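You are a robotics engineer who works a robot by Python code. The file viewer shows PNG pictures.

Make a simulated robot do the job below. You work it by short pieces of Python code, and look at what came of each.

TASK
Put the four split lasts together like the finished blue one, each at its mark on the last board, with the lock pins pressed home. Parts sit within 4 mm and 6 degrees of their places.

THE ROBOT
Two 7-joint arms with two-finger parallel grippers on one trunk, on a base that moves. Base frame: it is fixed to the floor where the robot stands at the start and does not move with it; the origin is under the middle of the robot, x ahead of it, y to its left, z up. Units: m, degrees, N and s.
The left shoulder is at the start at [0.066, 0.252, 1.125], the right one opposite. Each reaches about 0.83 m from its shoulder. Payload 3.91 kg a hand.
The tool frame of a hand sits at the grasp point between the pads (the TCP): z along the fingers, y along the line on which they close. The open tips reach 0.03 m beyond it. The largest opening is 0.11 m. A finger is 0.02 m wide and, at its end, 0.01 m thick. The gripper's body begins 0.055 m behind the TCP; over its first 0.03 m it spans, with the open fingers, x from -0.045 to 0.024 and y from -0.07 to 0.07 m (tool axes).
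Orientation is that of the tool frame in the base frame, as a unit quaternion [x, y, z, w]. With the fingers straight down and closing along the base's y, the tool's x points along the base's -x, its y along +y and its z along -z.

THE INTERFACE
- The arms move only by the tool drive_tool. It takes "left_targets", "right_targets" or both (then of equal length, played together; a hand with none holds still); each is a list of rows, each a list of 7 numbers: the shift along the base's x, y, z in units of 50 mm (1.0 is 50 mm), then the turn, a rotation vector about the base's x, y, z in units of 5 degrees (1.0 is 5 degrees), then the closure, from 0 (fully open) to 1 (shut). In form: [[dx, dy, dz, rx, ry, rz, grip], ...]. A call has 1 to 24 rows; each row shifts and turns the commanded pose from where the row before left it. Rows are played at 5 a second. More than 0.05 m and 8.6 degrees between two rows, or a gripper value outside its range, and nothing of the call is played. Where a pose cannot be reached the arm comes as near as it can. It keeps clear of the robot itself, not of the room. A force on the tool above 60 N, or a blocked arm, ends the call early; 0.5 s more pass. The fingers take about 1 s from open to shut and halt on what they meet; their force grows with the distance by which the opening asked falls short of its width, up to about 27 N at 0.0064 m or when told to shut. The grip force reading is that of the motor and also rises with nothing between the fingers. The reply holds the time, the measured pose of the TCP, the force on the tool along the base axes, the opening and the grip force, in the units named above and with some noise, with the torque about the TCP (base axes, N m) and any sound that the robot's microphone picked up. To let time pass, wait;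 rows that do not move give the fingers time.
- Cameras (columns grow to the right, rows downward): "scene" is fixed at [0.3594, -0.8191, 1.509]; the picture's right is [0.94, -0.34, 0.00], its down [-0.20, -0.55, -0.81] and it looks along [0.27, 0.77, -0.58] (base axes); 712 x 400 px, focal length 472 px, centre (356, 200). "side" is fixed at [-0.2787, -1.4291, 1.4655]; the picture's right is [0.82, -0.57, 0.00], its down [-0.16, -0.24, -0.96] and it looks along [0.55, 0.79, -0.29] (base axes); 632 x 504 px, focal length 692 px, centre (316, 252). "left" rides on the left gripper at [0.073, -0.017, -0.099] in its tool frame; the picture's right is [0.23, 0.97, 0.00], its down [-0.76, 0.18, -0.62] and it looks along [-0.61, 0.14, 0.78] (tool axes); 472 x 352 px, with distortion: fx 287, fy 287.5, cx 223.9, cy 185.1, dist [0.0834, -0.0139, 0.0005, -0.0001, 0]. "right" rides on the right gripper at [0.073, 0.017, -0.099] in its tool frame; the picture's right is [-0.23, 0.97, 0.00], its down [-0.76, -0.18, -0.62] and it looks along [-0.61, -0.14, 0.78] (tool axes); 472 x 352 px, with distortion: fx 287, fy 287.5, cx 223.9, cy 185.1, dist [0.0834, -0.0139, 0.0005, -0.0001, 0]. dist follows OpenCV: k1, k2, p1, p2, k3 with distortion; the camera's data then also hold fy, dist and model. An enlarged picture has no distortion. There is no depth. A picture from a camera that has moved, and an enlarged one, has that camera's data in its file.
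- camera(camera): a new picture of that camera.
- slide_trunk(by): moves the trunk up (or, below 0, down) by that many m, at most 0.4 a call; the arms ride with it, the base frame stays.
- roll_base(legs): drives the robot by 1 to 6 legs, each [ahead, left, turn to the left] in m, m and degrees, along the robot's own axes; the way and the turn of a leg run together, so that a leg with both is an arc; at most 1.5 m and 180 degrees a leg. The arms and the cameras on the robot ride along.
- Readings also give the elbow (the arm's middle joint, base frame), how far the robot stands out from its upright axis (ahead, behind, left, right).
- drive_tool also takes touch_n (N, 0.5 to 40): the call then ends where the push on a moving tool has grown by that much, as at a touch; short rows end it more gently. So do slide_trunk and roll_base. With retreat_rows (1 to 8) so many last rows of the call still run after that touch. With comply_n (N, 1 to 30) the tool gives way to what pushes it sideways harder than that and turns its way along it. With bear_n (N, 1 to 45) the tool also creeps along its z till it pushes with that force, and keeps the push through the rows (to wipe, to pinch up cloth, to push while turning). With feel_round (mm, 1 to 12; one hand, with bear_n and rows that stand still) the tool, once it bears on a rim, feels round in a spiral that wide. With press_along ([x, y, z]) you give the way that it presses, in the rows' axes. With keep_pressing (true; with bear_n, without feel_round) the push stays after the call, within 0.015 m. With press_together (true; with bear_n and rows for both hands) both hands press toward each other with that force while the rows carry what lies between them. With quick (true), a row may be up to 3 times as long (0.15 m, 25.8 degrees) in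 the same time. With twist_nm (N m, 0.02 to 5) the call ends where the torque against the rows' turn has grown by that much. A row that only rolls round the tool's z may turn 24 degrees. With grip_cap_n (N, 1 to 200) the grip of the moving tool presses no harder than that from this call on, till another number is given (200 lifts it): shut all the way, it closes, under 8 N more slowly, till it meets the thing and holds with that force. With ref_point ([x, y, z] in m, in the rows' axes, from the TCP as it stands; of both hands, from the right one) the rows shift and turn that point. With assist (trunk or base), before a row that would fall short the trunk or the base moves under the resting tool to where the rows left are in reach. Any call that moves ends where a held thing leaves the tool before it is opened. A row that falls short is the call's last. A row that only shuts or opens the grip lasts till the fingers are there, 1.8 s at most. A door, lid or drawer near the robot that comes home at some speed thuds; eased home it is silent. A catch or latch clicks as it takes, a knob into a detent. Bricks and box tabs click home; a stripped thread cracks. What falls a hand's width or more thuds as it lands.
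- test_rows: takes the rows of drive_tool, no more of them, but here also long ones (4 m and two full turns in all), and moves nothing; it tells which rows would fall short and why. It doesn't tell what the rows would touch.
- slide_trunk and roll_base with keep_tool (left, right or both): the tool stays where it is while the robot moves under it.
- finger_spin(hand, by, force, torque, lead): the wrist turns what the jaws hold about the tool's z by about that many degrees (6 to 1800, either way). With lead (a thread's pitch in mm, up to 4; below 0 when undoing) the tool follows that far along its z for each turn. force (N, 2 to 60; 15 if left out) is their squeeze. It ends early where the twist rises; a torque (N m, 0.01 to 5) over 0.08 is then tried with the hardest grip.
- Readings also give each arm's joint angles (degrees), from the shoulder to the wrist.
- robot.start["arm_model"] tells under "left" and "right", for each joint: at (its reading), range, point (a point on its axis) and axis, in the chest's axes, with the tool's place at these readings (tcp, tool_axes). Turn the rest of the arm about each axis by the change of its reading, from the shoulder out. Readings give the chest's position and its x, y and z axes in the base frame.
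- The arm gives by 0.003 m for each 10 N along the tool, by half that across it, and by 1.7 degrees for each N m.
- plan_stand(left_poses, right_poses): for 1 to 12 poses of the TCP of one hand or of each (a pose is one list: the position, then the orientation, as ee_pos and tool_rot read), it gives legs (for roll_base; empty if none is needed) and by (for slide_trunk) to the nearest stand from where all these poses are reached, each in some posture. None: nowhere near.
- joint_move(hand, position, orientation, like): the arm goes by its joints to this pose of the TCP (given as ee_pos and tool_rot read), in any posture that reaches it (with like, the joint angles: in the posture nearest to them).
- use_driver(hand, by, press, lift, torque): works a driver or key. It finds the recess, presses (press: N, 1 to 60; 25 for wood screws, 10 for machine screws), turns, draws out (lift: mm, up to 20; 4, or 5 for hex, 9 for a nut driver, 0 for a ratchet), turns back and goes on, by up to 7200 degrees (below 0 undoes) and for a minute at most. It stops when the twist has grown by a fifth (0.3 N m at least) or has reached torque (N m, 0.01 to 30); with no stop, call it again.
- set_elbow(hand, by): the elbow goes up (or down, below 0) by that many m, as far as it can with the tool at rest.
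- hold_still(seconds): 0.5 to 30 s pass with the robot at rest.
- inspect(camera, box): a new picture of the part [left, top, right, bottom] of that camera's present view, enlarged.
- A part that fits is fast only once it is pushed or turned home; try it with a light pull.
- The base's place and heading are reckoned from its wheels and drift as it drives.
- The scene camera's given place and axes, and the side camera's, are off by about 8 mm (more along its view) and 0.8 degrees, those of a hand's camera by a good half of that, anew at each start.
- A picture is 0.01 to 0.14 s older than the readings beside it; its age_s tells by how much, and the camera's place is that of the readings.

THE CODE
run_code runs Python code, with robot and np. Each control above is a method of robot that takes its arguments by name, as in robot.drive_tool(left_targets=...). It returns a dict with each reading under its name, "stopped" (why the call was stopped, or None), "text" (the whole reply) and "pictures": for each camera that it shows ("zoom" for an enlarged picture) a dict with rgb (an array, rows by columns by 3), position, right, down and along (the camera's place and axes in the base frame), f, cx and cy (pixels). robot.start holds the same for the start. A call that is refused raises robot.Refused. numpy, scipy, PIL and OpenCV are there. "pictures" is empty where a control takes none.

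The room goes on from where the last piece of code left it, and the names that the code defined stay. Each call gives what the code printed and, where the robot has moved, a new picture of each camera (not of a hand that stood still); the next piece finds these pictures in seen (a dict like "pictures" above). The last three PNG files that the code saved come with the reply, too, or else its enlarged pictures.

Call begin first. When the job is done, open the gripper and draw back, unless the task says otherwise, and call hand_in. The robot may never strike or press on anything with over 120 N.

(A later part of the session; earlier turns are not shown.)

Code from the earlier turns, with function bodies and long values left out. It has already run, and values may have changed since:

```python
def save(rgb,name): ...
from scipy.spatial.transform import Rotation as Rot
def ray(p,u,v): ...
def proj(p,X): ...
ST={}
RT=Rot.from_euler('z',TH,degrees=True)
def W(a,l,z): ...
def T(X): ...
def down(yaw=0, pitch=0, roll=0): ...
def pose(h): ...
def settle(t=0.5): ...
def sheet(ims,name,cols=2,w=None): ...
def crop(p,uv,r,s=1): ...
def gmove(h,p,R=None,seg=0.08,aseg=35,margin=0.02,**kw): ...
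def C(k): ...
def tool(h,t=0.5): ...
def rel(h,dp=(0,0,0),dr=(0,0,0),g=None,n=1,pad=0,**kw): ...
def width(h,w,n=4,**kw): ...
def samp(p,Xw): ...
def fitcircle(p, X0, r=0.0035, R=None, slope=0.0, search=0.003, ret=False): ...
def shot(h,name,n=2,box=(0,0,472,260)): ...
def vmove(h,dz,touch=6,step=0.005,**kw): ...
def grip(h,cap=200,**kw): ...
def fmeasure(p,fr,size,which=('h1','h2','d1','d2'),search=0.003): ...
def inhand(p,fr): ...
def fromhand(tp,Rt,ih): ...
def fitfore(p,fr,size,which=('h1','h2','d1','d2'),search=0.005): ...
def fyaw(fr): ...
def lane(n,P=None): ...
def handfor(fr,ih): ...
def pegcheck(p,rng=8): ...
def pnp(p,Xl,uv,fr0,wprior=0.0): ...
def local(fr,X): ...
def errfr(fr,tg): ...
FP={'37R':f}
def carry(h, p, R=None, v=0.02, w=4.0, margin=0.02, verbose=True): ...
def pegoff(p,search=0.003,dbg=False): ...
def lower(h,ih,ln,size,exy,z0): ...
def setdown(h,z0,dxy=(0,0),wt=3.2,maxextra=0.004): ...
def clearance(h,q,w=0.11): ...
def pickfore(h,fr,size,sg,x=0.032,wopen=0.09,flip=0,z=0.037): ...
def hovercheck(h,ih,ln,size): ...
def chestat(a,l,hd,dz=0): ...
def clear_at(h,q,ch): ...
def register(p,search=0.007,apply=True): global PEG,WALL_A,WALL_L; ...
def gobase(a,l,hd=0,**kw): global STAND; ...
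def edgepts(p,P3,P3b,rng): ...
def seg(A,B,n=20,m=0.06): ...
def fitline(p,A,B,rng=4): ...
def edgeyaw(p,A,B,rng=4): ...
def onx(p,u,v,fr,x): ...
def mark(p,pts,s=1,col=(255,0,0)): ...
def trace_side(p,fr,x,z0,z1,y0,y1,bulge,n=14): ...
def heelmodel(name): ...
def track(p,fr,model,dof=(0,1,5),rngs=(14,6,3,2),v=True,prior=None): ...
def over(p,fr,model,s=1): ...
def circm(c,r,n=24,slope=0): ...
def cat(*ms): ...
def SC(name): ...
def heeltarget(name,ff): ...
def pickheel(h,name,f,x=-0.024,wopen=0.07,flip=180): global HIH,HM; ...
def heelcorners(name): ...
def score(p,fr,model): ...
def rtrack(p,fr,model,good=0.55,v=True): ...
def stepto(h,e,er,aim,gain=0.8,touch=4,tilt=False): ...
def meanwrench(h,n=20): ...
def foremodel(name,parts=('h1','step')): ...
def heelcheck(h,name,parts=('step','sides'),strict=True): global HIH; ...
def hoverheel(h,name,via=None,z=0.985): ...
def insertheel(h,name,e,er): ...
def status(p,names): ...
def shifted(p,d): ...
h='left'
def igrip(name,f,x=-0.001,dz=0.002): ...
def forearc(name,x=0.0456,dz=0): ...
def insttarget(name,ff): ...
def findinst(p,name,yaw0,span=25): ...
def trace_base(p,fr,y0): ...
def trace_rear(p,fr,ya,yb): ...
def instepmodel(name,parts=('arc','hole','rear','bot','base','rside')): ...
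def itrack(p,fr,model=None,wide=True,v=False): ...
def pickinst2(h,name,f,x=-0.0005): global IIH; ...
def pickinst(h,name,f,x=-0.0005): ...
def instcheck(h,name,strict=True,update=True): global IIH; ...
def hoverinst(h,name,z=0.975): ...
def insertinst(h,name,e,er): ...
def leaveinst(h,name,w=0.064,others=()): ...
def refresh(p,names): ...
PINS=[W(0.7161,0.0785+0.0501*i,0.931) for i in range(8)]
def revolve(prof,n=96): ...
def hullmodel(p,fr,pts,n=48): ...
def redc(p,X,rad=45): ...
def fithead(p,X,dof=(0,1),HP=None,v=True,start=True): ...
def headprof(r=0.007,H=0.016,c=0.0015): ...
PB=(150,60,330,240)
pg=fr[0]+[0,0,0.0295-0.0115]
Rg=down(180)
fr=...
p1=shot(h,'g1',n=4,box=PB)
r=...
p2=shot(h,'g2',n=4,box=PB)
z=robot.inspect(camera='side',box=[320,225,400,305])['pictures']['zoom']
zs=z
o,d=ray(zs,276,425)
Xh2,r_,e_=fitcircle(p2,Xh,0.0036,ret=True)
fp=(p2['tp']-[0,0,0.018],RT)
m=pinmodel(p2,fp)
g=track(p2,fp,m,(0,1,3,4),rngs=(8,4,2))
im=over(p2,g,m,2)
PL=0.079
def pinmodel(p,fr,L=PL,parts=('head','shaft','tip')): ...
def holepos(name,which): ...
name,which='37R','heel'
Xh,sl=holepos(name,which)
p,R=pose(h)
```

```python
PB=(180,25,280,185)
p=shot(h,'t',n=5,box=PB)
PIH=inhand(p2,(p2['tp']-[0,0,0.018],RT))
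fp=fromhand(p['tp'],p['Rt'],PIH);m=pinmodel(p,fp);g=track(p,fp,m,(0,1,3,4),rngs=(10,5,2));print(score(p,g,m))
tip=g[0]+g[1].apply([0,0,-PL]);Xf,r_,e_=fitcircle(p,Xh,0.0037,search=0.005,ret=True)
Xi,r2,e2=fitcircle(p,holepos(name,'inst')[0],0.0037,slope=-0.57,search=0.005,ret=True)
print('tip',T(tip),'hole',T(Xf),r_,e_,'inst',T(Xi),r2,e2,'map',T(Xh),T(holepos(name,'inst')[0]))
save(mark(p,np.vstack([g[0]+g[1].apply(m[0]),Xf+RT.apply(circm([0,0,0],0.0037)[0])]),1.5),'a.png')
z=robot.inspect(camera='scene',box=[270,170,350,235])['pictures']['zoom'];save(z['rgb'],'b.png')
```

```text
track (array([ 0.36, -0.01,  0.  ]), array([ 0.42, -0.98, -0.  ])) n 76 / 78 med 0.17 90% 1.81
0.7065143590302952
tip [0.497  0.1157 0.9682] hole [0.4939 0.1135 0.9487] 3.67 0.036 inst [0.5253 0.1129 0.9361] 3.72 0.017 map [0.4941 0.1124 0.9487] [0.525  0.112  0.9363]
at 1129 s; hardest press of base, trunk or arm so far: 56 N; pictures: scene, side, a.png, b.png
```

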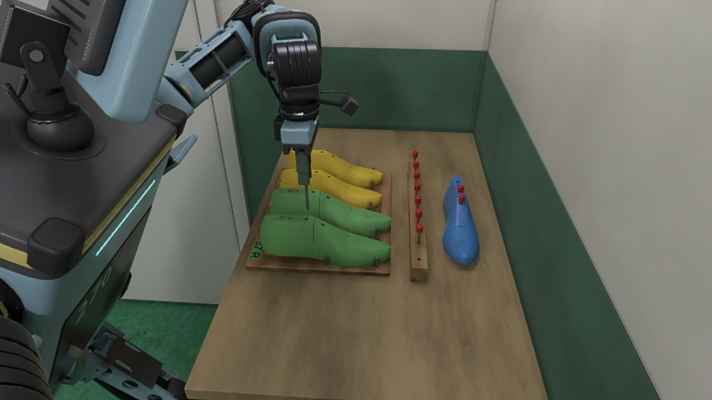

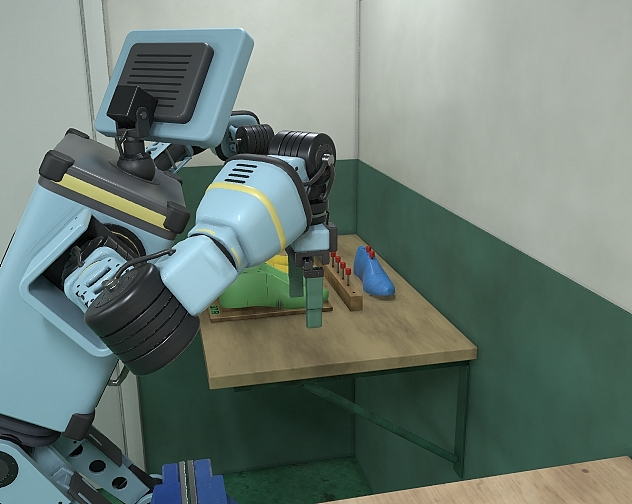

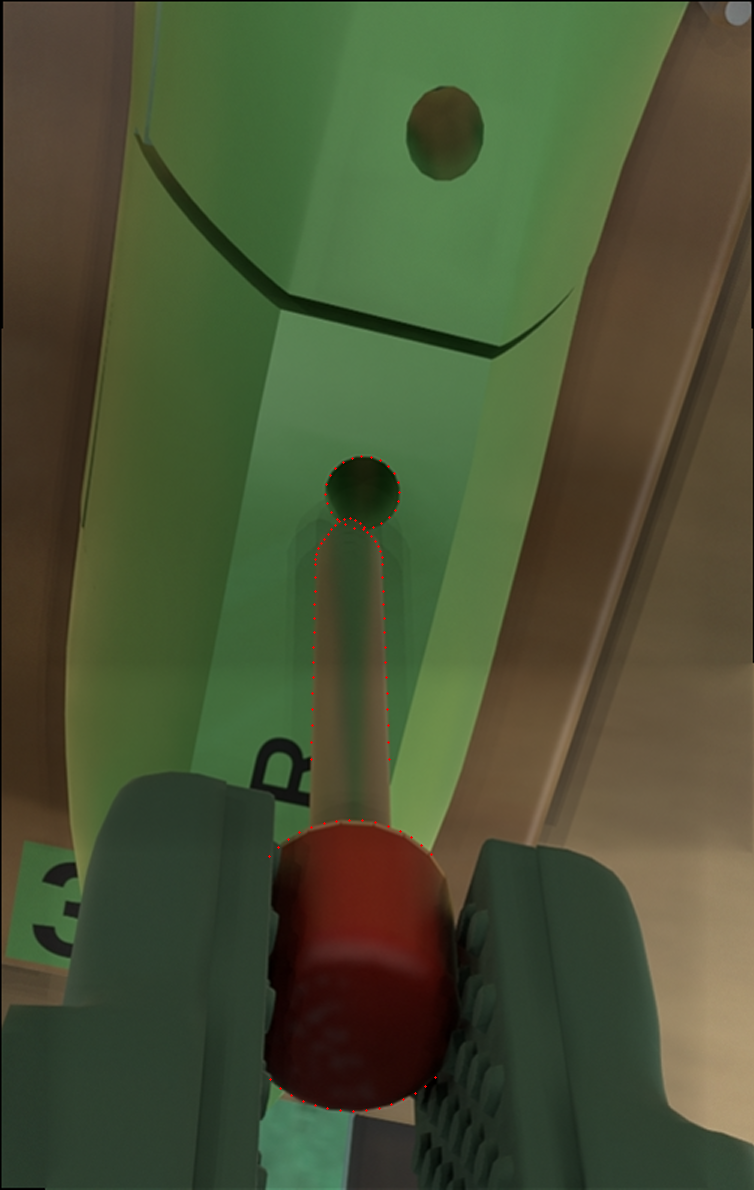

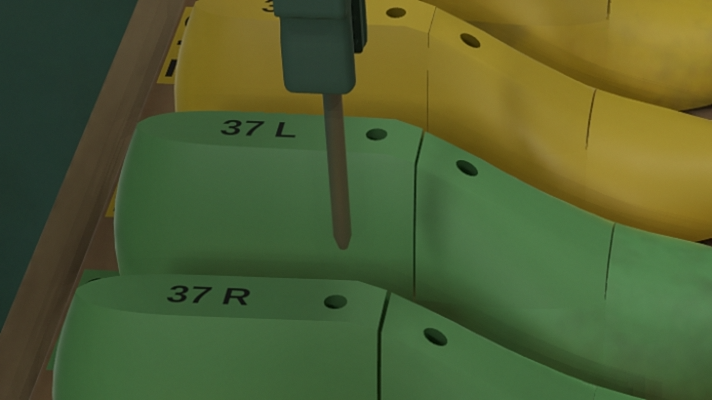

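```python
PIH=inhand(p,g);HOLE=Xf.copy()
def holearc(sl,r=0.0037,amax=100,n=22):
    a=np.radians(np.linspace(-amax,amax,n));f=lambda a:np.stack([r*np.cos(a),r*np.sin(a),sl*r*np.cos(a)],1);return f(a),f(a+0.02)
def pincheck(h,sl,fit=True):
    global PIH,HOLE
    p=shot(h,'t',n=5,box=PB);fp=fromhand(p['tp'],p['Rt'],PIH);m=pinmodel(p,fp)
    g=track(p,fp,m,(0,1,3,4),rngs=(4,2),v=False);sp=score(p,g,m);slip=(local(fp,g[0]+g[1].apply([0,0,-PL]))[:2]*1000).round(2)
    if fit and sp>0.55: PIH=inhand(p,g)
    else: g=fp
    tip=g[0]+g[1].apply([0,0,-PL]);A=holearc(sl);best=(0,None)
    for dx in(0,-1,1,-2,2):
        for dy in(0,-1,1,-2,2):
            q=track(p,(HOLE+W(dx/1000,dy/1000,0),RT),A,(0,1),rngs=(5,2),v=False);s=score(p,q,A)-0.02*np.linalg.norm(q[0]-HOLE)*1000
            if s>best[0]: best=(s,q)
        if best[0]>0.8: break
    sh,q=best;e=T(tip-q[0])*1000;ax=T(g[1].apply([0,0,1]));tilt=np.degrees([-ax[1],ax[0]])
    print('  tip-hole',e.round(2),'tilt(roll,pitch)',tilt.round(2),'pin',round(sp,2),slip,'hole',round(sh,2),(T(q[0]-HOLE)[:2]*1000).round(1),'F',T(np.array(ST[h+'_mean force'])).round(1),'w',ST[h+'_gripper_width'])
    im=mark(p,np.vstack([g[0]+g[1].apply(m[0]),q[0]+RT.apply(A[0])]),1)
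    return im,e,tilt,sh,T(tip-p['tp'])
def pinstep(h,e,tilt,tv,aim,gain=0.8,touch=2.5,level=False):
    d=np.array([gain*(aim[0]-e[0]),gain*(aim[1]-e[1]),aim[2]-e[2]])/1000;assert np.abs(d[:2]).max()<0.006
    kw={};dr=np.zeros(3)
    if level and np.abs(tilt).max()>0.3: assert np.abs(tilt).max()<4;dr=np.r_[-0.85*tilt,0];kw={'ref_point':[float(x) for x in W(*tv)]}
    return rel(h,W(*d),W(*dr),n=max(3,int(abs(d[2])/0.0015)),touch_n=touch,**kw)
im,e,tilt,sh,tv=pincheck(h,sl);ims=[]
for aim,lv in(([0,0,14],True),([0,0,8],False),([0,0,4],False)):
    r=pinstep(h,e,tilt,tv,aim,level=lv);im,e,tilt,sh,tv=pincheck(h,sl);ims.append(im)
    if r['stopped']: break
sheet(ims,'a.png',cols=3)
z=robot.inspect(camera='scene',box=[270,180,350,245])['pictures']['zoom'];save(z['rgb'],'b.png')
```

```text
tip-hole [ 3.15  2.12 19.5 ] tilt(roll,pitch) [ 0.46 -0.98] pin 0.71 [-0.01 -0.  ] hole 0.98 [-0.1  0. ] F [-0.1 -0.1 -0.1] w 0.0125
  tip-hole [ 1.03 -0.14 14.96] tilt(roll,pitch) [-0.05 -0.25] pin 0.68 [0.23 0.06] hole 0.96 [-0.3 -0.4] F [-0.   0.3 -0.1] w 0.0125
  tip-hole [ 0.7  -0.25  7.69] tilt(roll,pitch) [-0.09 -0.16] pin 0.72 [-0.2  -0.04] hole 0.94 [ 1.  -1.1] F [-0.2  0.2 -0.2] w 0.0125
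  tip-hole [-0.3   0.71  4.67] tilt(roll,pitch) [-0.08 -0.11] pin 0.72 [-0.01 -0.  ] hole 0.95 [0.5 0.1] F [-0.2 -0.  -0.3] w 0.0125
at 1135 s; hardest press of base, trunk or arm so far: 56 N; pictures: scene, left, side, a.png, b.png
```

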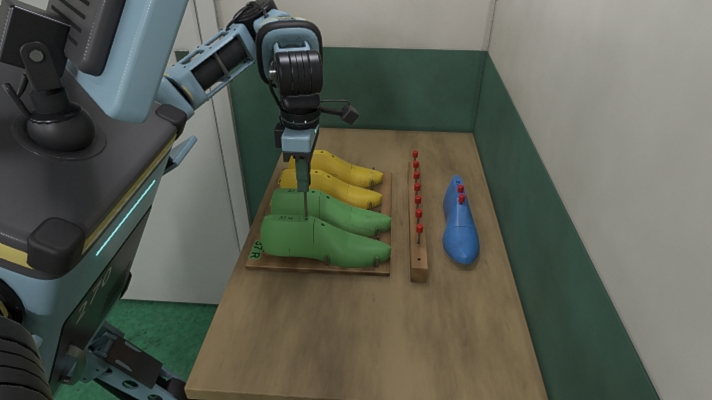

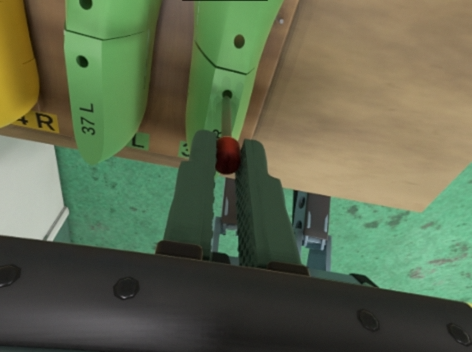

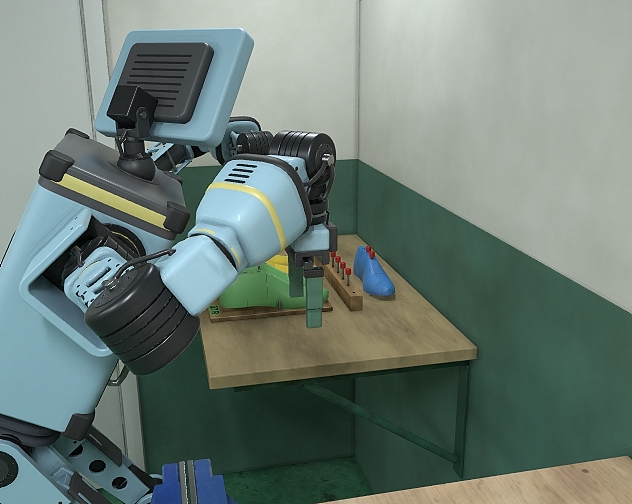

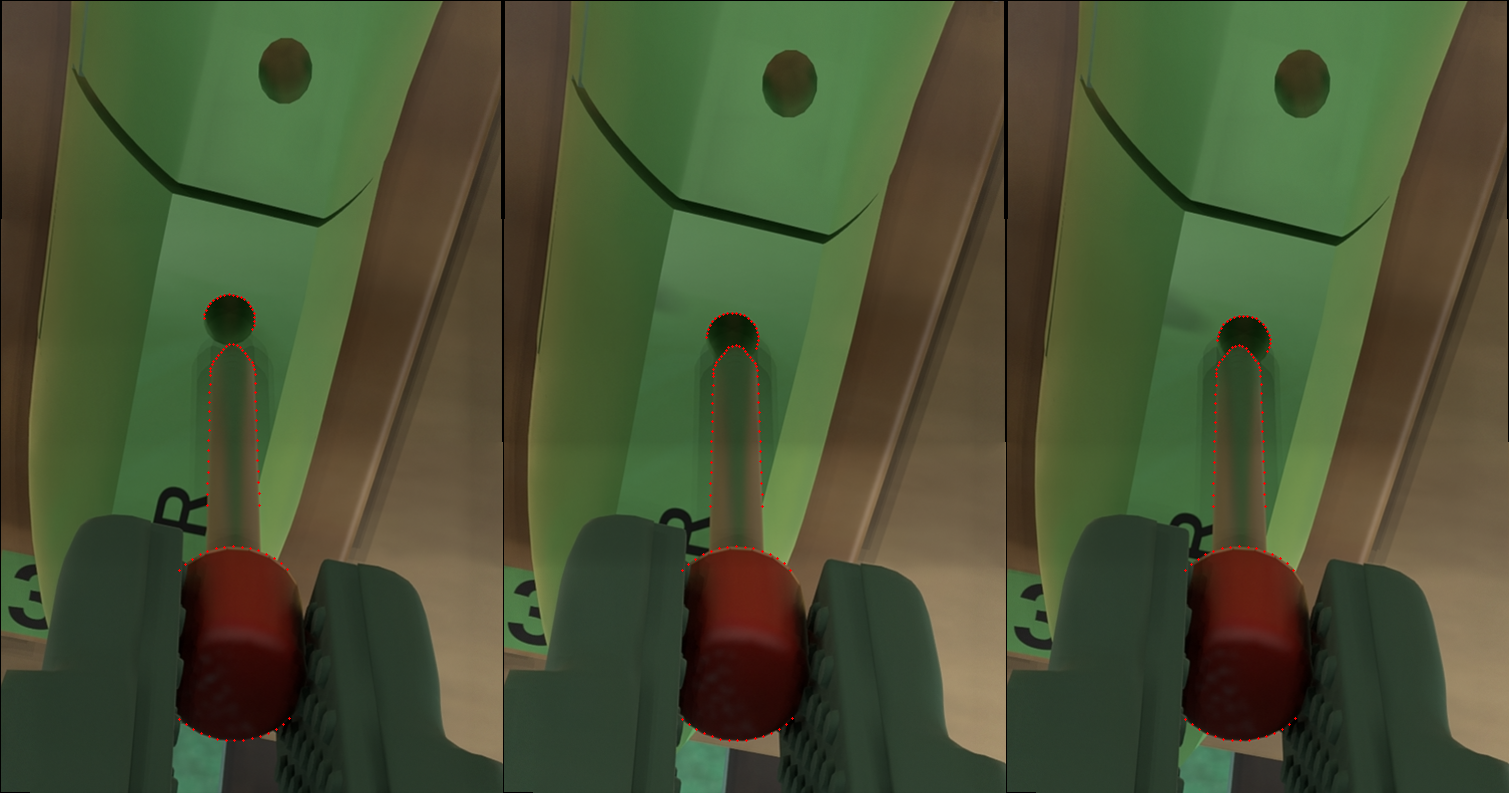

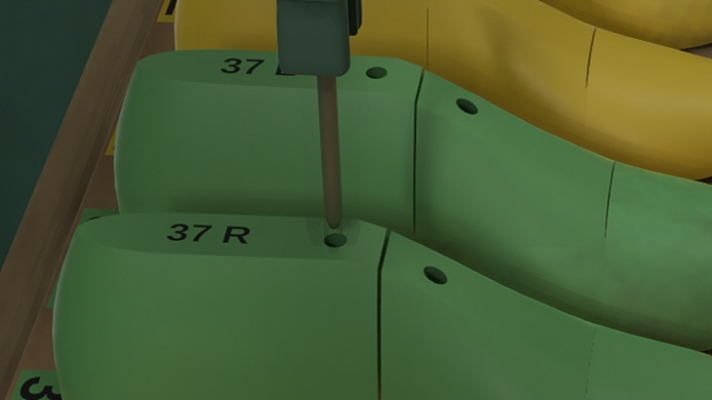

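```python
ims=[]
for aim in ([0,0,-3],[0,0,-12],[0,0,-25],[0,0,-42],[0,0,-66]):
    r=pinstep(h,e,tilt,tv,aim,gain=0.6,touch=3);im,e,tilt,sh,tv=pincheck(h,sl,fit=False);ims.append(im)
    if r['stopped'] or np.abs(ST[h+'_mean force']).max()>2.5: break
sheet(ims[-3:],'a.png',cols=3)
z=robot.inspect(camera='scene',box=[270,180,350,245])['pictures']['zoom'];save(z['rgb'],'b.png')
```

```text
tip-hole [ 0.96 -1.01 -2.02] tilt(roll,pitch) [-0.1  -0.05] pin 0.72 [0.37 0.08] hole 0.68 [ 0.4 -0.5] F [ 0.1 -0.   0. ] w 0.0125
  tip-hole [ -0.     0.4  -14.15] tilt(roll,pitch) [-0.07 -0.03] pin 0.55 [-1.19 -0.25] hole 0.92 [ 0.4 -0.5] F [ 0.1 -0.1  0.1] w 0.0125
  tip-hole [  0.05   0.45 -23.84] tilt(roll,pitch) [-0.08 -0.06] pin 0.46 [-3.36 -0.89] hole 0.9 [ 0.6 -1.1] F [-0.2 -0.   0. ] w 0.0125
  >> stopped in row 4 (left hand): the force on the tool changed by as much as was asked; the commanded pose now lies on the row's line, as far along as the tool got ["stopped in row 4 (left hand): the force on the tool changed by as much as was asked; the commanded pose now lies on the row's line, as far along as the tool got"]
  tip-hole [ -0.89   0.39 -28.05] tilt(roll,pitch) [-0.09  0.05] pin 0.42 [-2.48 -0.91] hole 0.89 [ 0.1 -1.6] F [ 0.2 -0.2 -2.3] w 0.0125
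at 1144 s; hardest press of base, trunk or arm so far: 56 N; pictures: scene, left, side, a.png, b.png
```

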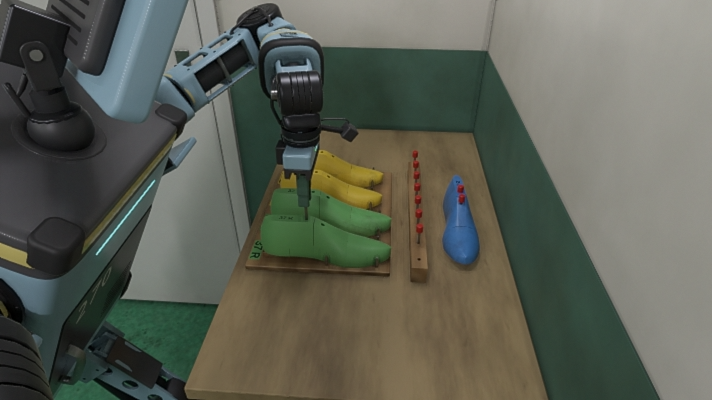

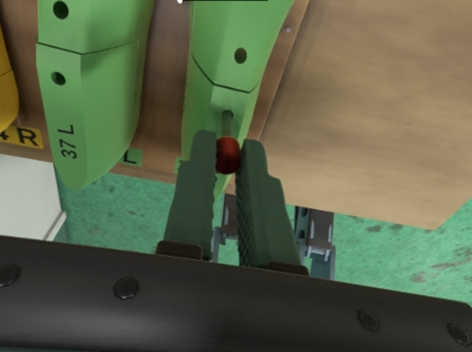

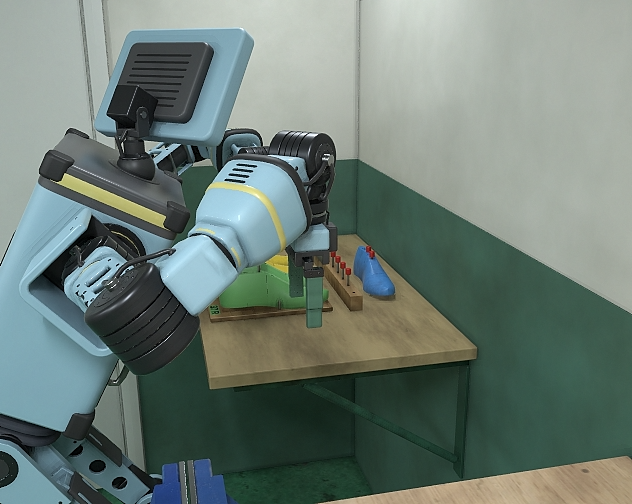

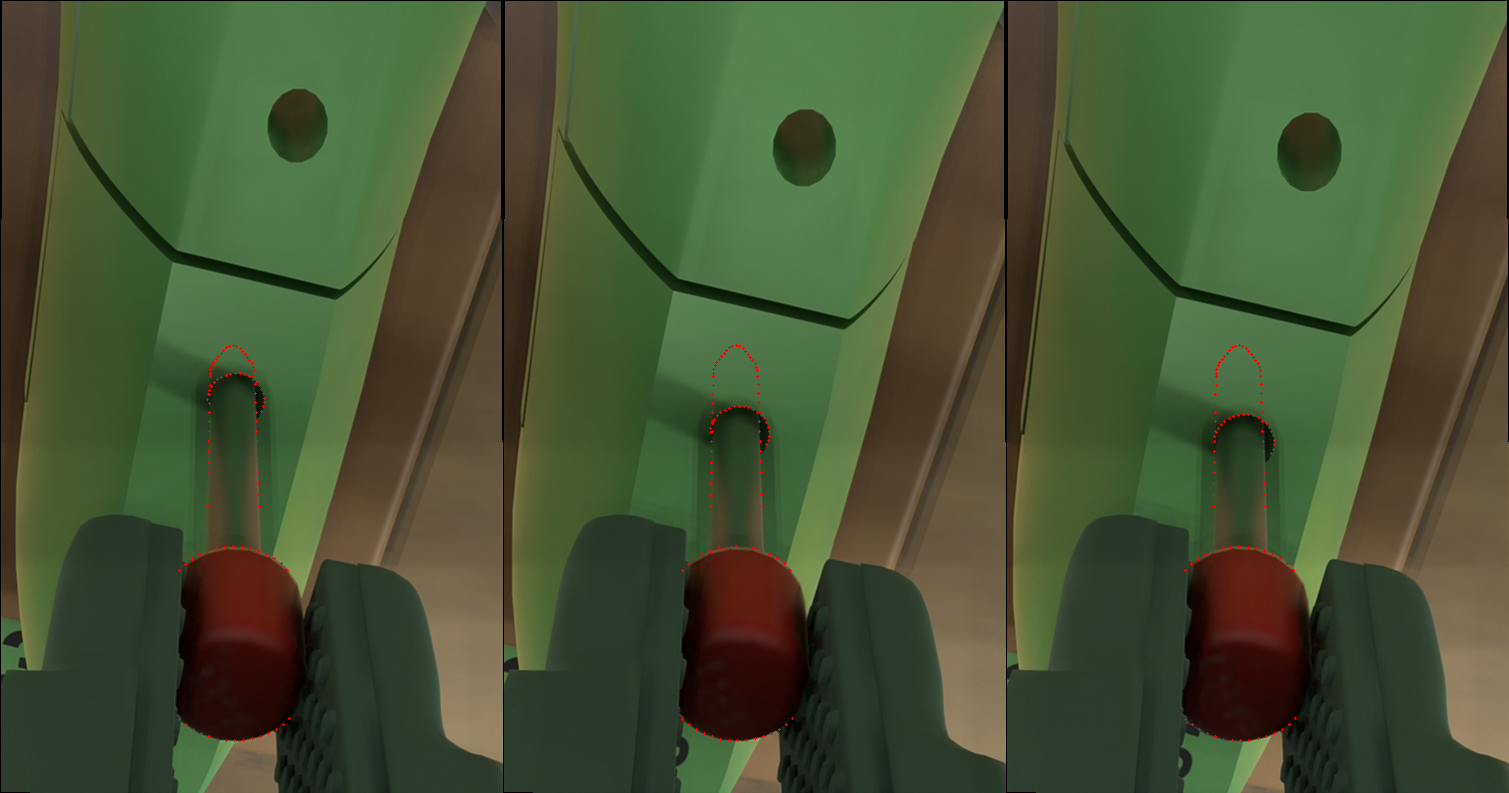

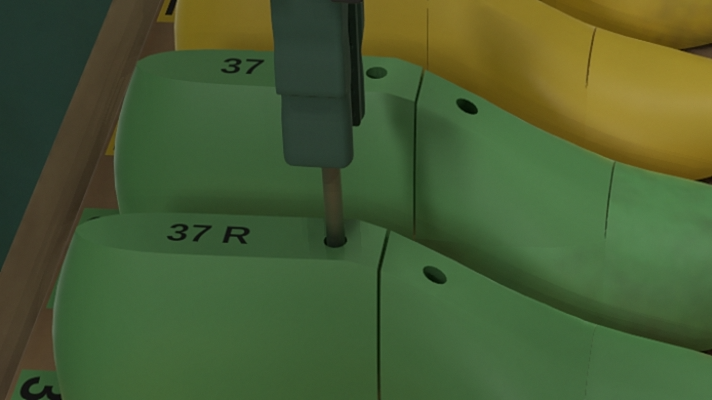

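```python
print(meanwrench(h,4))
r=width(h,0.024,n=5);print(r['text'][:600])
settle(0.5)
p=shot(h,'t',n=5,box=PB);save(p['rgb'],'a.png')
z=robot.inspect(camera='scene',box=[270,180,350,245])['pictures']['zoom'];save(z['rgb'],'b.png')
```

```text
(array([-0.19  ,  0.0125, -2.805 ]), array([0.0375, 0.04  , 0.0025]), array([ 0.0143, -0.0134, -0.    ]))
width 0.0236 gf 0.0 F [-0.3, -0.9, 0.4]
time_s: 1147.0
left_ee_pos: [0.4994, -0.0823, 1.0188]
left_tool_rot: [0.982, -0.191, -0.008, 0.001]
left_contact_force: [-0.3, -0.9, 0.4]
left_mean force: [0.05, 0.1, -0.46]
left_torque: [-0.01, -0.02, -0.01]
left_gripper_width: 0.0236
left_gripper_force: 0.0
left_joint angles: [148.7, 55.4, -107.4, 130.9, -70.6, 85.3, 72.3]
left_elbow: [0.4991, 0.2262, 1.2237]
right_ee_pos: [0.2371, -0.6607, 1.129]
right_tool_rot: [0.195, 0.981, 0.0, 0.002]
right_contact_force: [0.4, 0.2, -0.3]
right_mean force: [-0.15, 0.18, 0.08]
right_torque: [-0.01, -0.02, -0.03]
right_gripper_width: 0.1101
right_gripper_
at 1148 s; hardest press of base, trunk or arm so far: 56 N; pictures: scene, left, side, a.png, b.png
```

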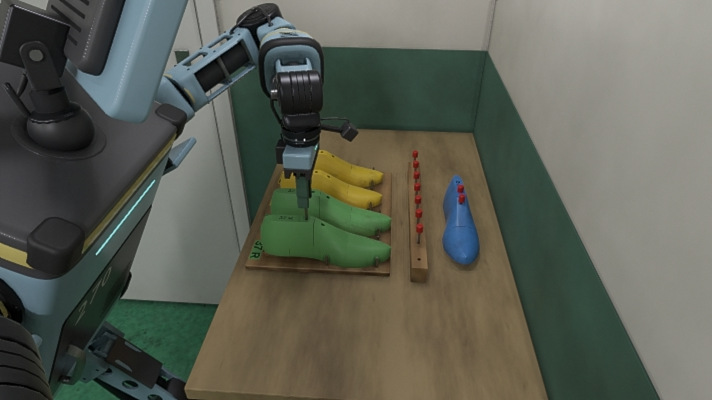

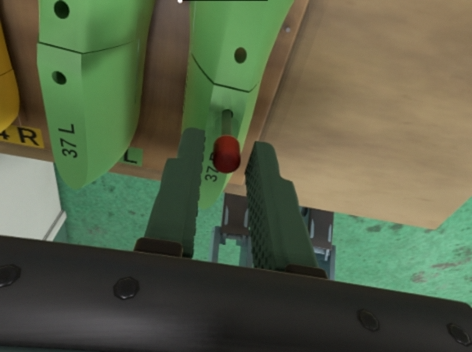

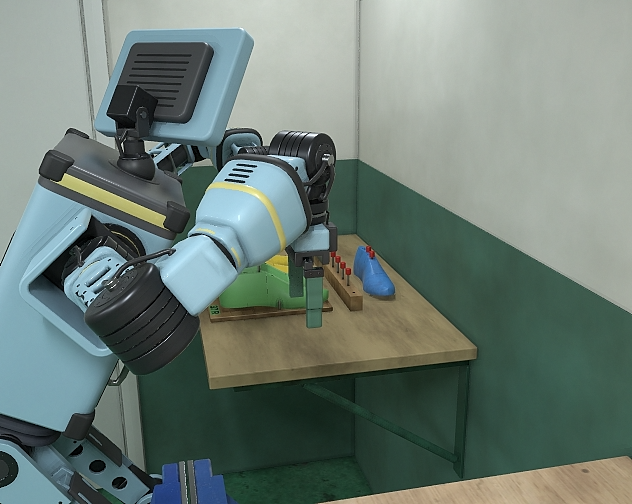

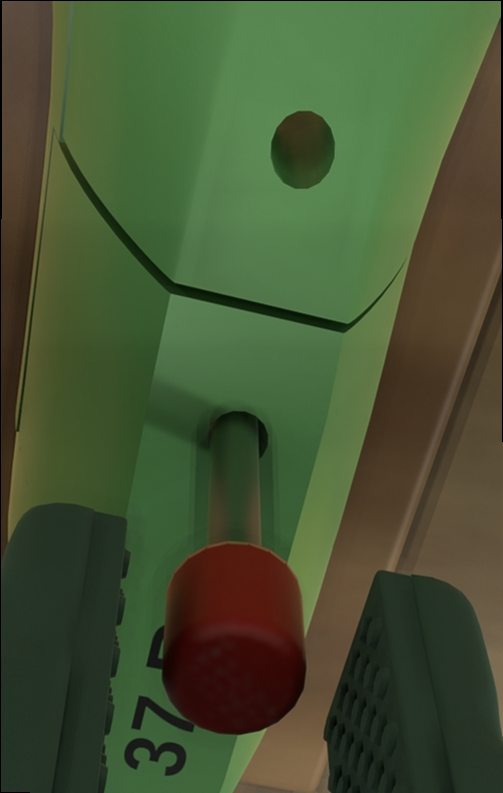

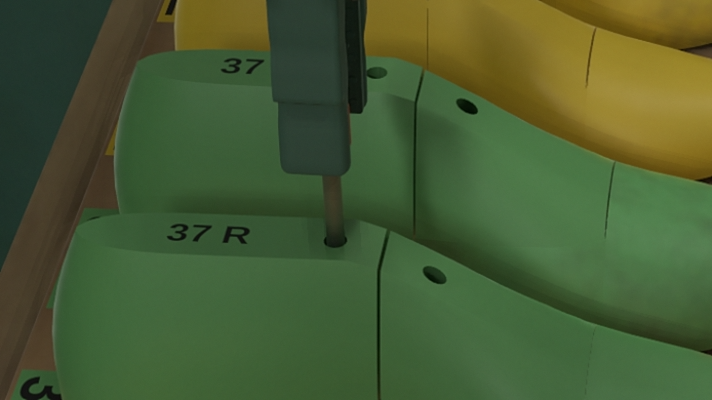

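```python
fr,sc,m=fithead(p,W(*T(HOLE)[:2],HOLE[2]-0.0285+PL),dof=(0,1,2));print(T(p['tp']))
vmove(h,0.017,touch=4);width(h,0.0,n=4,grip_cap_n=10)
p=shot(h,'t',n=5,box=PB);save(p['rgb'],'a.png')
r=rel(h,(0,0,-0.01),n=8,touch_n=2.5);print(T(pose(h)[0]),ST[h+'_contact_force'])
for i in range(3):
    r=rel(h,(0,0,-0.005),n=4,pad=2,touch_n=25);print(T(pose(h)[0]),ST[h+'_contact_force'],ST[h+'_mean force'],ST[h+'_torque'])
    if r['stopped']: break
z=robot.inspect(camera='scene',box=[260,180,380,270])['pictures']['zoom'];save(z['rgb'],'b.png')
```

```text
head [0.4932 0.1129 0.9984] d [-0.77 -0.59 -0.78] 0.62
[0.4939 0.1132 1.0184]
left T=[0.4907 0.1131 1.036 ] yaw,pitch,roll=-179.85,0.88,0.29 w=0.0236 gf=0.1 F=[0.3, -0.2, 0.2] tq=[0.01, -0.02, -0.02] elb=[0.37  0.396 1.231] q=[150.2, 55.3, -105.8, 130.0, -68.2, 87.2, 71.9]
width 0.0003 gf 0.0 F [-0.9, -0.4, 0.2]
  >> stopped in row 6 (left hand): the force on the tool changed by as much as was asked; the commanded pose now lies on the row's line, as far along as the tool got ["stopped in row 6 (left hand): the force on the tool changed by as much as was asked; the commanded pose now lies on the row's line, as far along as the tool got"]
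[0.4923 0.1112 1.0299] [0.1, -0.5, 0.5]
[0.4921 0.1133 1.0259] [1.1, -0.3, 2.2] [-0.06, 0.12, 2.22] [-0.01, 0.0, 0.03]
[0.4937 0.1108 1.0248] [0.2, 0.0, 8.4] [0.27, 0.3, 8.03] [0.0, -0.05, 0.01]
[0.4934 0.1125 1.0203] [-0.3, -0.3, 7.8] [0.62, 0.35, 7.78] [0.05, -0.07, 0.02]
at 1158 s; hardest press of base, trunk or arm so far: 56 N; pictures: scene, left, side, a.png, b.png
```

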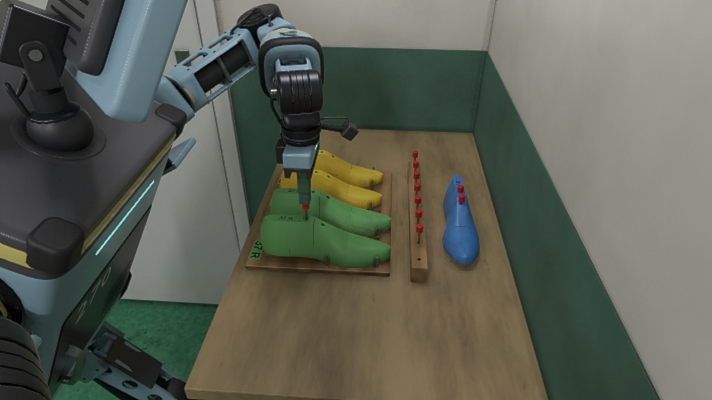

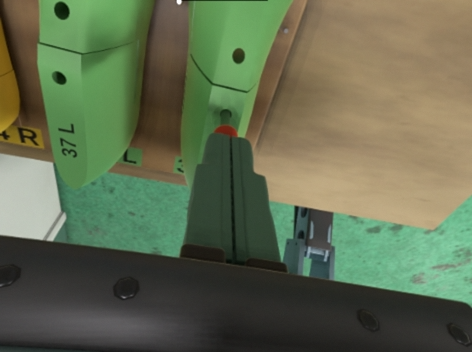

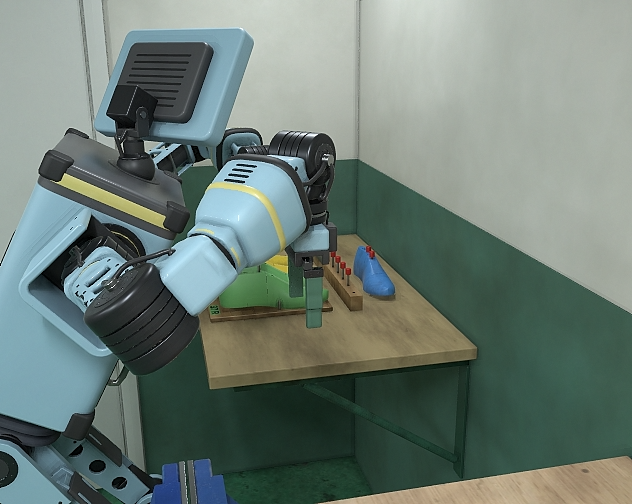

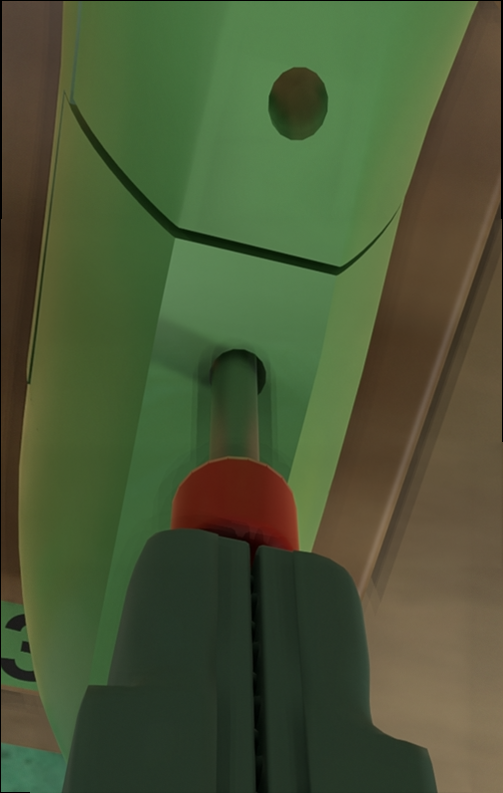

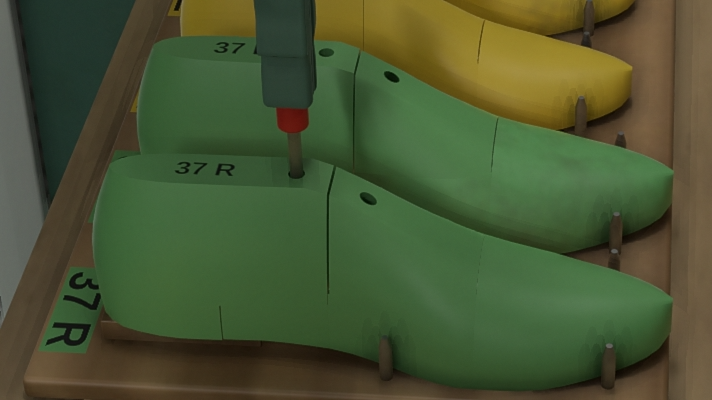

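```python
for i in range(10):
    r=rel(h,(0,0,-0.0035),n=3,pad=2,touch_n=22);F=T(np.array(ST[h+'_mean force']));print(T(pose(h)[0]),F.round(1),ST[h+'_torque'])
    if r['stopped'] or F[2]>20: break
z=robot.inspect(camera='scene',box=[260,180,380,270])['pictures']['zoom'];save(z['rgb'],'b.png')
z=robot.inspect(camera='scene',box=[285,195,335,235])['pictures']['zoom'];save(z['rgb'],'a.png')
```

```text
[0.4929 0.1121 1.0159] [ 0.6 -0.1  7.3] [0.0, -0.05, -0.04]
[0.4918 0.1121 1.0115] [ 0.6 -0.4  7.8] [-0.07, 0.0, -0.01]
[0.492  0.1115 1.0091] [0.5 0.3 7.7] [0.03, -0.09, -0.01]
[0.4929 0.1104 1.0047] [0.2 0.5 7.6] [0.01, -0.04, 0.05]
[0.4923 0.1132 1.0014] [0.6 0.3 7.5] [-0.02, -0.05, 0.05]
[0.4936 0.1121 0.9976] [0.8 0.7 7.7] [0.02, -0.03, 0.0]
  >> None ['heard: snap']
[0.4935 0.1104 0.9945] [0.4 0.  8. ] [0.02, -0.06, 0.03]
[0.4928 0.1112 0.9928] [ 1.3  1.1 14.9] [0.08, -0.07, -0.01]
[0.4927 0.1113 0.9928] [ 1.1 -0.3 21.6] [0.03, -0.1, 0.0]
at 1169 s; hardest press of base, trunk or arm so far: 56 N; pictures: scene, left, side, b.png, a.png
```

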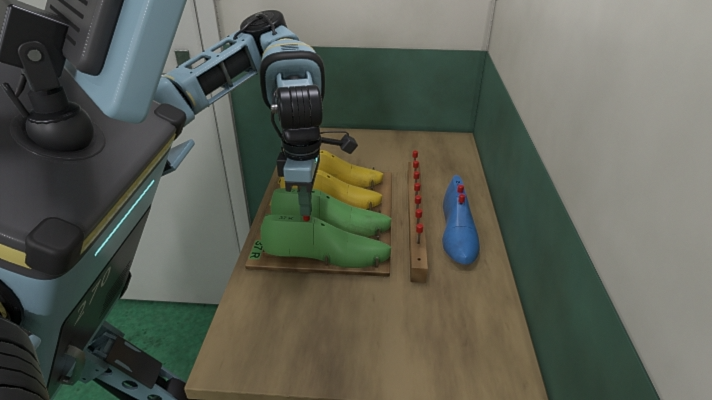

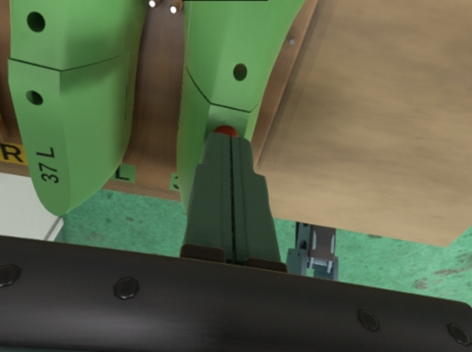

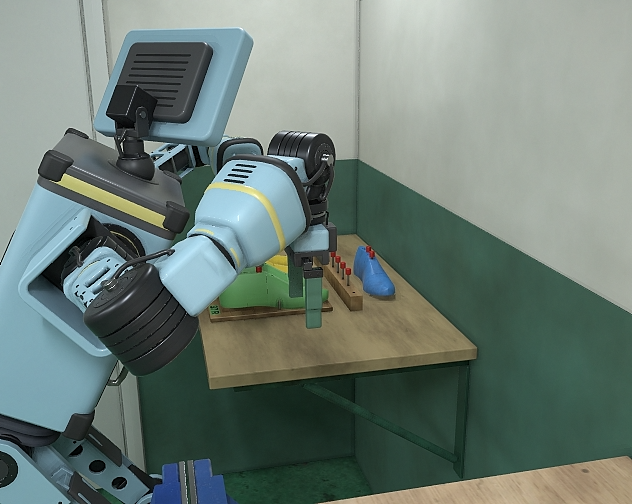

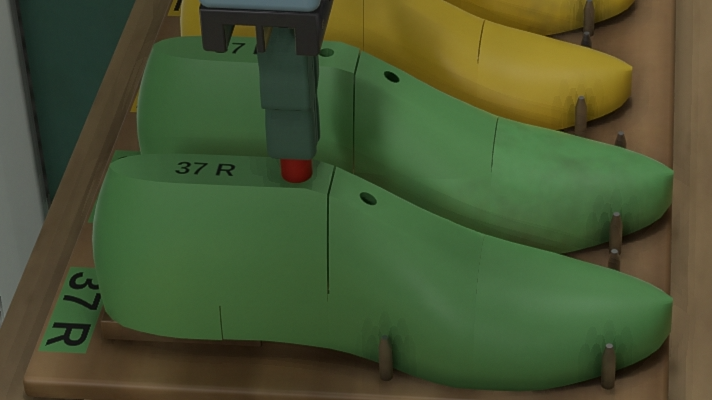

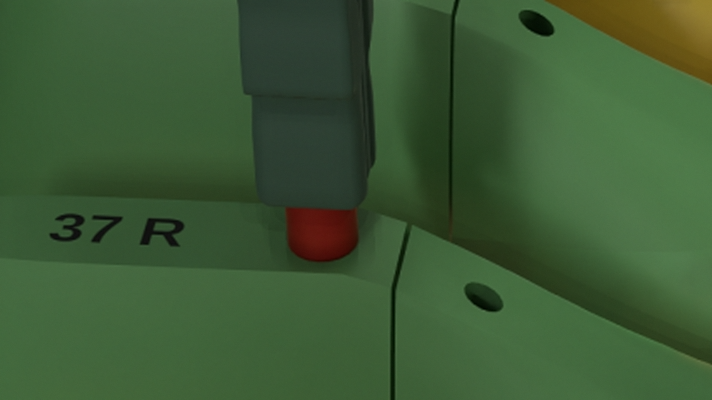

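```python
PBP=(150,60,330,240)
def pickpin(h,i):
    global PIH
    X=PINS[i];p,R=pose(h)
    if p[2]<1.008: gmove(h,np.r_[p[:2],1.012],down(180),step=0.02)
    gmove(h,np.r_[X[:2],1.01],down(180),step=0.03);width(h,0.036,grip_cap_n=200)
    p,R=tool(h);r=rel(h,np.r_[X[:2],0.975]-p,n=8,touch_n=3);assert not r['stopped']
    p=shot(h,'t',n=4,box=PBP);fr,sc,m=fithead(p,X);assert sc>0.4 and np.linalg.norm(fr[0]-X)<0.005
    r=rel(h,fr[0]+[0,0,0.018]-p['tp'],np.degrees((down(180)*p['Rt'].inv()).as_rotvec()),n=10,touch_n=3);assert not r['stopped']
    for k in range(3):
        p0=shot(h,'g0',n=4,box=PBP);fr,sc,m=fithead(p0,X,v=False);d=fr[0]+[0,0,0.018]-p0['tp'];print('  to head',(T(d)*1000).round(2),round(sc,2))
        if (np.abs(T(d)[:2]).max()<0.0007 and abs(d[2])<0.001) or k==2: break
        assert np.linalg.norm(d)<0.005;rel(h,d*0.8,n=2,touch_n=3)
    grip(h,200);assert 0.011<ST[h+'_gripper_width']<0.014
    p1=shot(h,'g1',n=4,box=PBP);PIH=inhand(p1,(np.r_[fr[0][:2]+(p1['tp']-p0['tp'])[:2],p1['tp'][2]+d[2]-0.018],RT))
    r=vmove(h,0.045,touch=5,step=0.0025);assert not r['stopped']
    p,R=pose(h);carry(h,np.r_[p[:2],1.068],v=0.015,verbose=False)
def hoverpin(h,name,which):
    global PIH,HOLE
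    Xh,sl=holepos(name,which);tv=pose(h)[1].apply(PIH[0]+PIH[1].apply([0,0,-PL]))
    carry(h,W(0.62,T(Xh)[1],1.068),down(180),v=0.025,verbose=False)
    carry(h,np.r_[Xh[:2]-tv[:2],1.068],down(180),v=0.02,verbose=False)
    carry(h,Xh-tv+[0,0,0.021],down(180),v=0.01)
    p=shot(h,'t',n=5,box=PB);fp=fromhand(p['tp'],p['Rt'],PIH);best=(0,None)
    for rp in(0,-1,1,-2,2):
        g=(fp[0],fp[1]*Rot.from_rotvec([0,rp,0],degrees=True));m=pinmodel(p,g);g=track(p,g,m,(0,1,3,4),rngs=(8,4,2),v=False);s=score(p,g,m)
        if s>best[0]: best=(s,g)
    print('pin fit',round(best[0],2),*errfr(best[1],fp));assert best[0]>0.5
    PIH=inhand(p,best[1]);HOLE,r_,e_=fitcircle(p,Xh,0.0037,slope=sl,search=0.004,ret=True);print('hole',(T(HOLE-Xh)*1000).round(2),r_,e_);assert abs(r_-3.7)<0.2 and e_<0.1
    im,e,tilt,sh,tv=pincheck(h,sl);ims=[im]
    for aim,lv in(([0,0,15],True),([0,0,9],False),([0,0,5],False)):
        r=pinstep(h,e,tilt,tv,aim,level=lv);im,e,tilt,sh,tv=pincheck(h,sl);ims.append(im);assert not r['stopped']
    for k in range(3):
        if np.abs(e[:2]).max()<0.9: break
        r=pinstep(h,e,tilt,tv,[0,0,4.5],gain=0.7);im,e,tilt,sh,tv=pincheck(h,sl);ims[-1]=im
    sheet([ims[0],ims[-1]],'a.png',cols=2)
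    return sl,e,tilt,sh,tv
rel(h,(0,0,0.012),n=4);vmove(h,0.02,touch=5)
pickpin(h,1)
name,which='37R','inst'
sl,e,tilt,sh,tv=hoverpin(h,name,which)
z=robot.inspect(camera='scene',box=[280,185,360,250])['pictures']['zoom'];save(z['rgb'],'b.png')
```

```text
left T=[0.4918 0.1118 1.0148] yaw,pitch,roll=-179.72,0.74,0.38 w=0.0003 gf=0.1 F=[0.2, 0.5, 0.8] tq=[0.01, 0.01, -0.01] elb=[0.377 0.399 1.223] q=[148.8, 55.4, -107.1, 131.1, -70.8, 85.3, 72.6]
left T=[0.7172 0.1285 1.0111] yaw,pitch,roll=179.70,0.02,-0.11 w=0.0003 gf=0.1 F=[-0.3, -0.6, 0.3] tq=[0.01, 0.01, -0.01] elb=[0.465 0.307 1.204] q=[135.3, 34.9, -106.1, 77.7, -74.7, 87.5, 40.1] err=1.6mm 0.32deg
width 0.0359 gf 0.0 F [0.4, -0.4, -0.4]
head [0.715  0.1278 0.931 ] d [-1.09 -0.76  0.  ] 0.78
  to head [-0.04  0.22  1.09] 0.7
  to head [-0.15  0.12 -0.23] 0.63
width 0.0126 gf 27.4 F [0.26, -0.07, -0.04] tq [-0.02, 0.05, 0.03]
left T=[0.7139 0.1274 0.9947] yaw,pitch,roll=179.70,0.02,-0.11 w=0.0126 gf=26.8 F=[0.3, 0.2, 0.2] tq=[0.04, 0.0, -0.01] elb=[0.465 0.31  1.202] q=[134.3, 35.5, -107.4, 79.5, -75.3, 85.3, 41.0]
left T=[0.5231 0.1099 1.0557] yaw,pitch,roll=-179.96,-0.34,-0.07 w=0.0126 gf=26.5 F=[-0.3, -0.6, 0.6] tq=[-0.01, -0.03, 0.03] elb=[0.384 0.387 1.237] q=[148.6, 52.6, -103.2, 123.3, -68.6, 89.8, 68.7] err=2.9
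pin fit 0.72 [-0.31 -0.4  -0.01] [ 0.49 -2.08  0.  ]
hole [ 0.08 -0.67 -0.05] 3.72 0.018
  tip-hole [ 1.34 -0.35 22.31] tilt(roll,pitch) [ 0.6  -2.39] pin 0.71 [ 0.01 -0.01] hole 0.97 [0. 0.] F [ 0.2 -0.1 -0.1] w 0.0126
  tip-hole [ 0.3  -0.22 15.69] tilt(roll,pitch) [ 0.2  -0.42] pin 0.69 [0.01 0.  ] hole 0.88 [1.5 0.7] F [-0.2 -0.2 -0.5] w 0.0126
  tip-hole [1.38 0.49 8.49] tilt(roll,pitch) [ 0.25 -0.35] pin 0.69 [0.04 0.01] hole 0.94 [0.2 0.7] F [ 0.2 -0.3 -0.1] w 0.0126
  tip-hole [-0.33  0.39  5.37] tilt(roll,pitch) [ 0.21 -0.4 ] pin 0.68 [-0.   -0.01] hole 0.93 [-0.2  0.3] F [ 0.3  0.  -0.5] w 0.0126
at 1202 s; hardest press of base, trunk or arm so far: 56 N; pictures: scene, left, side, a.png, b.png
```

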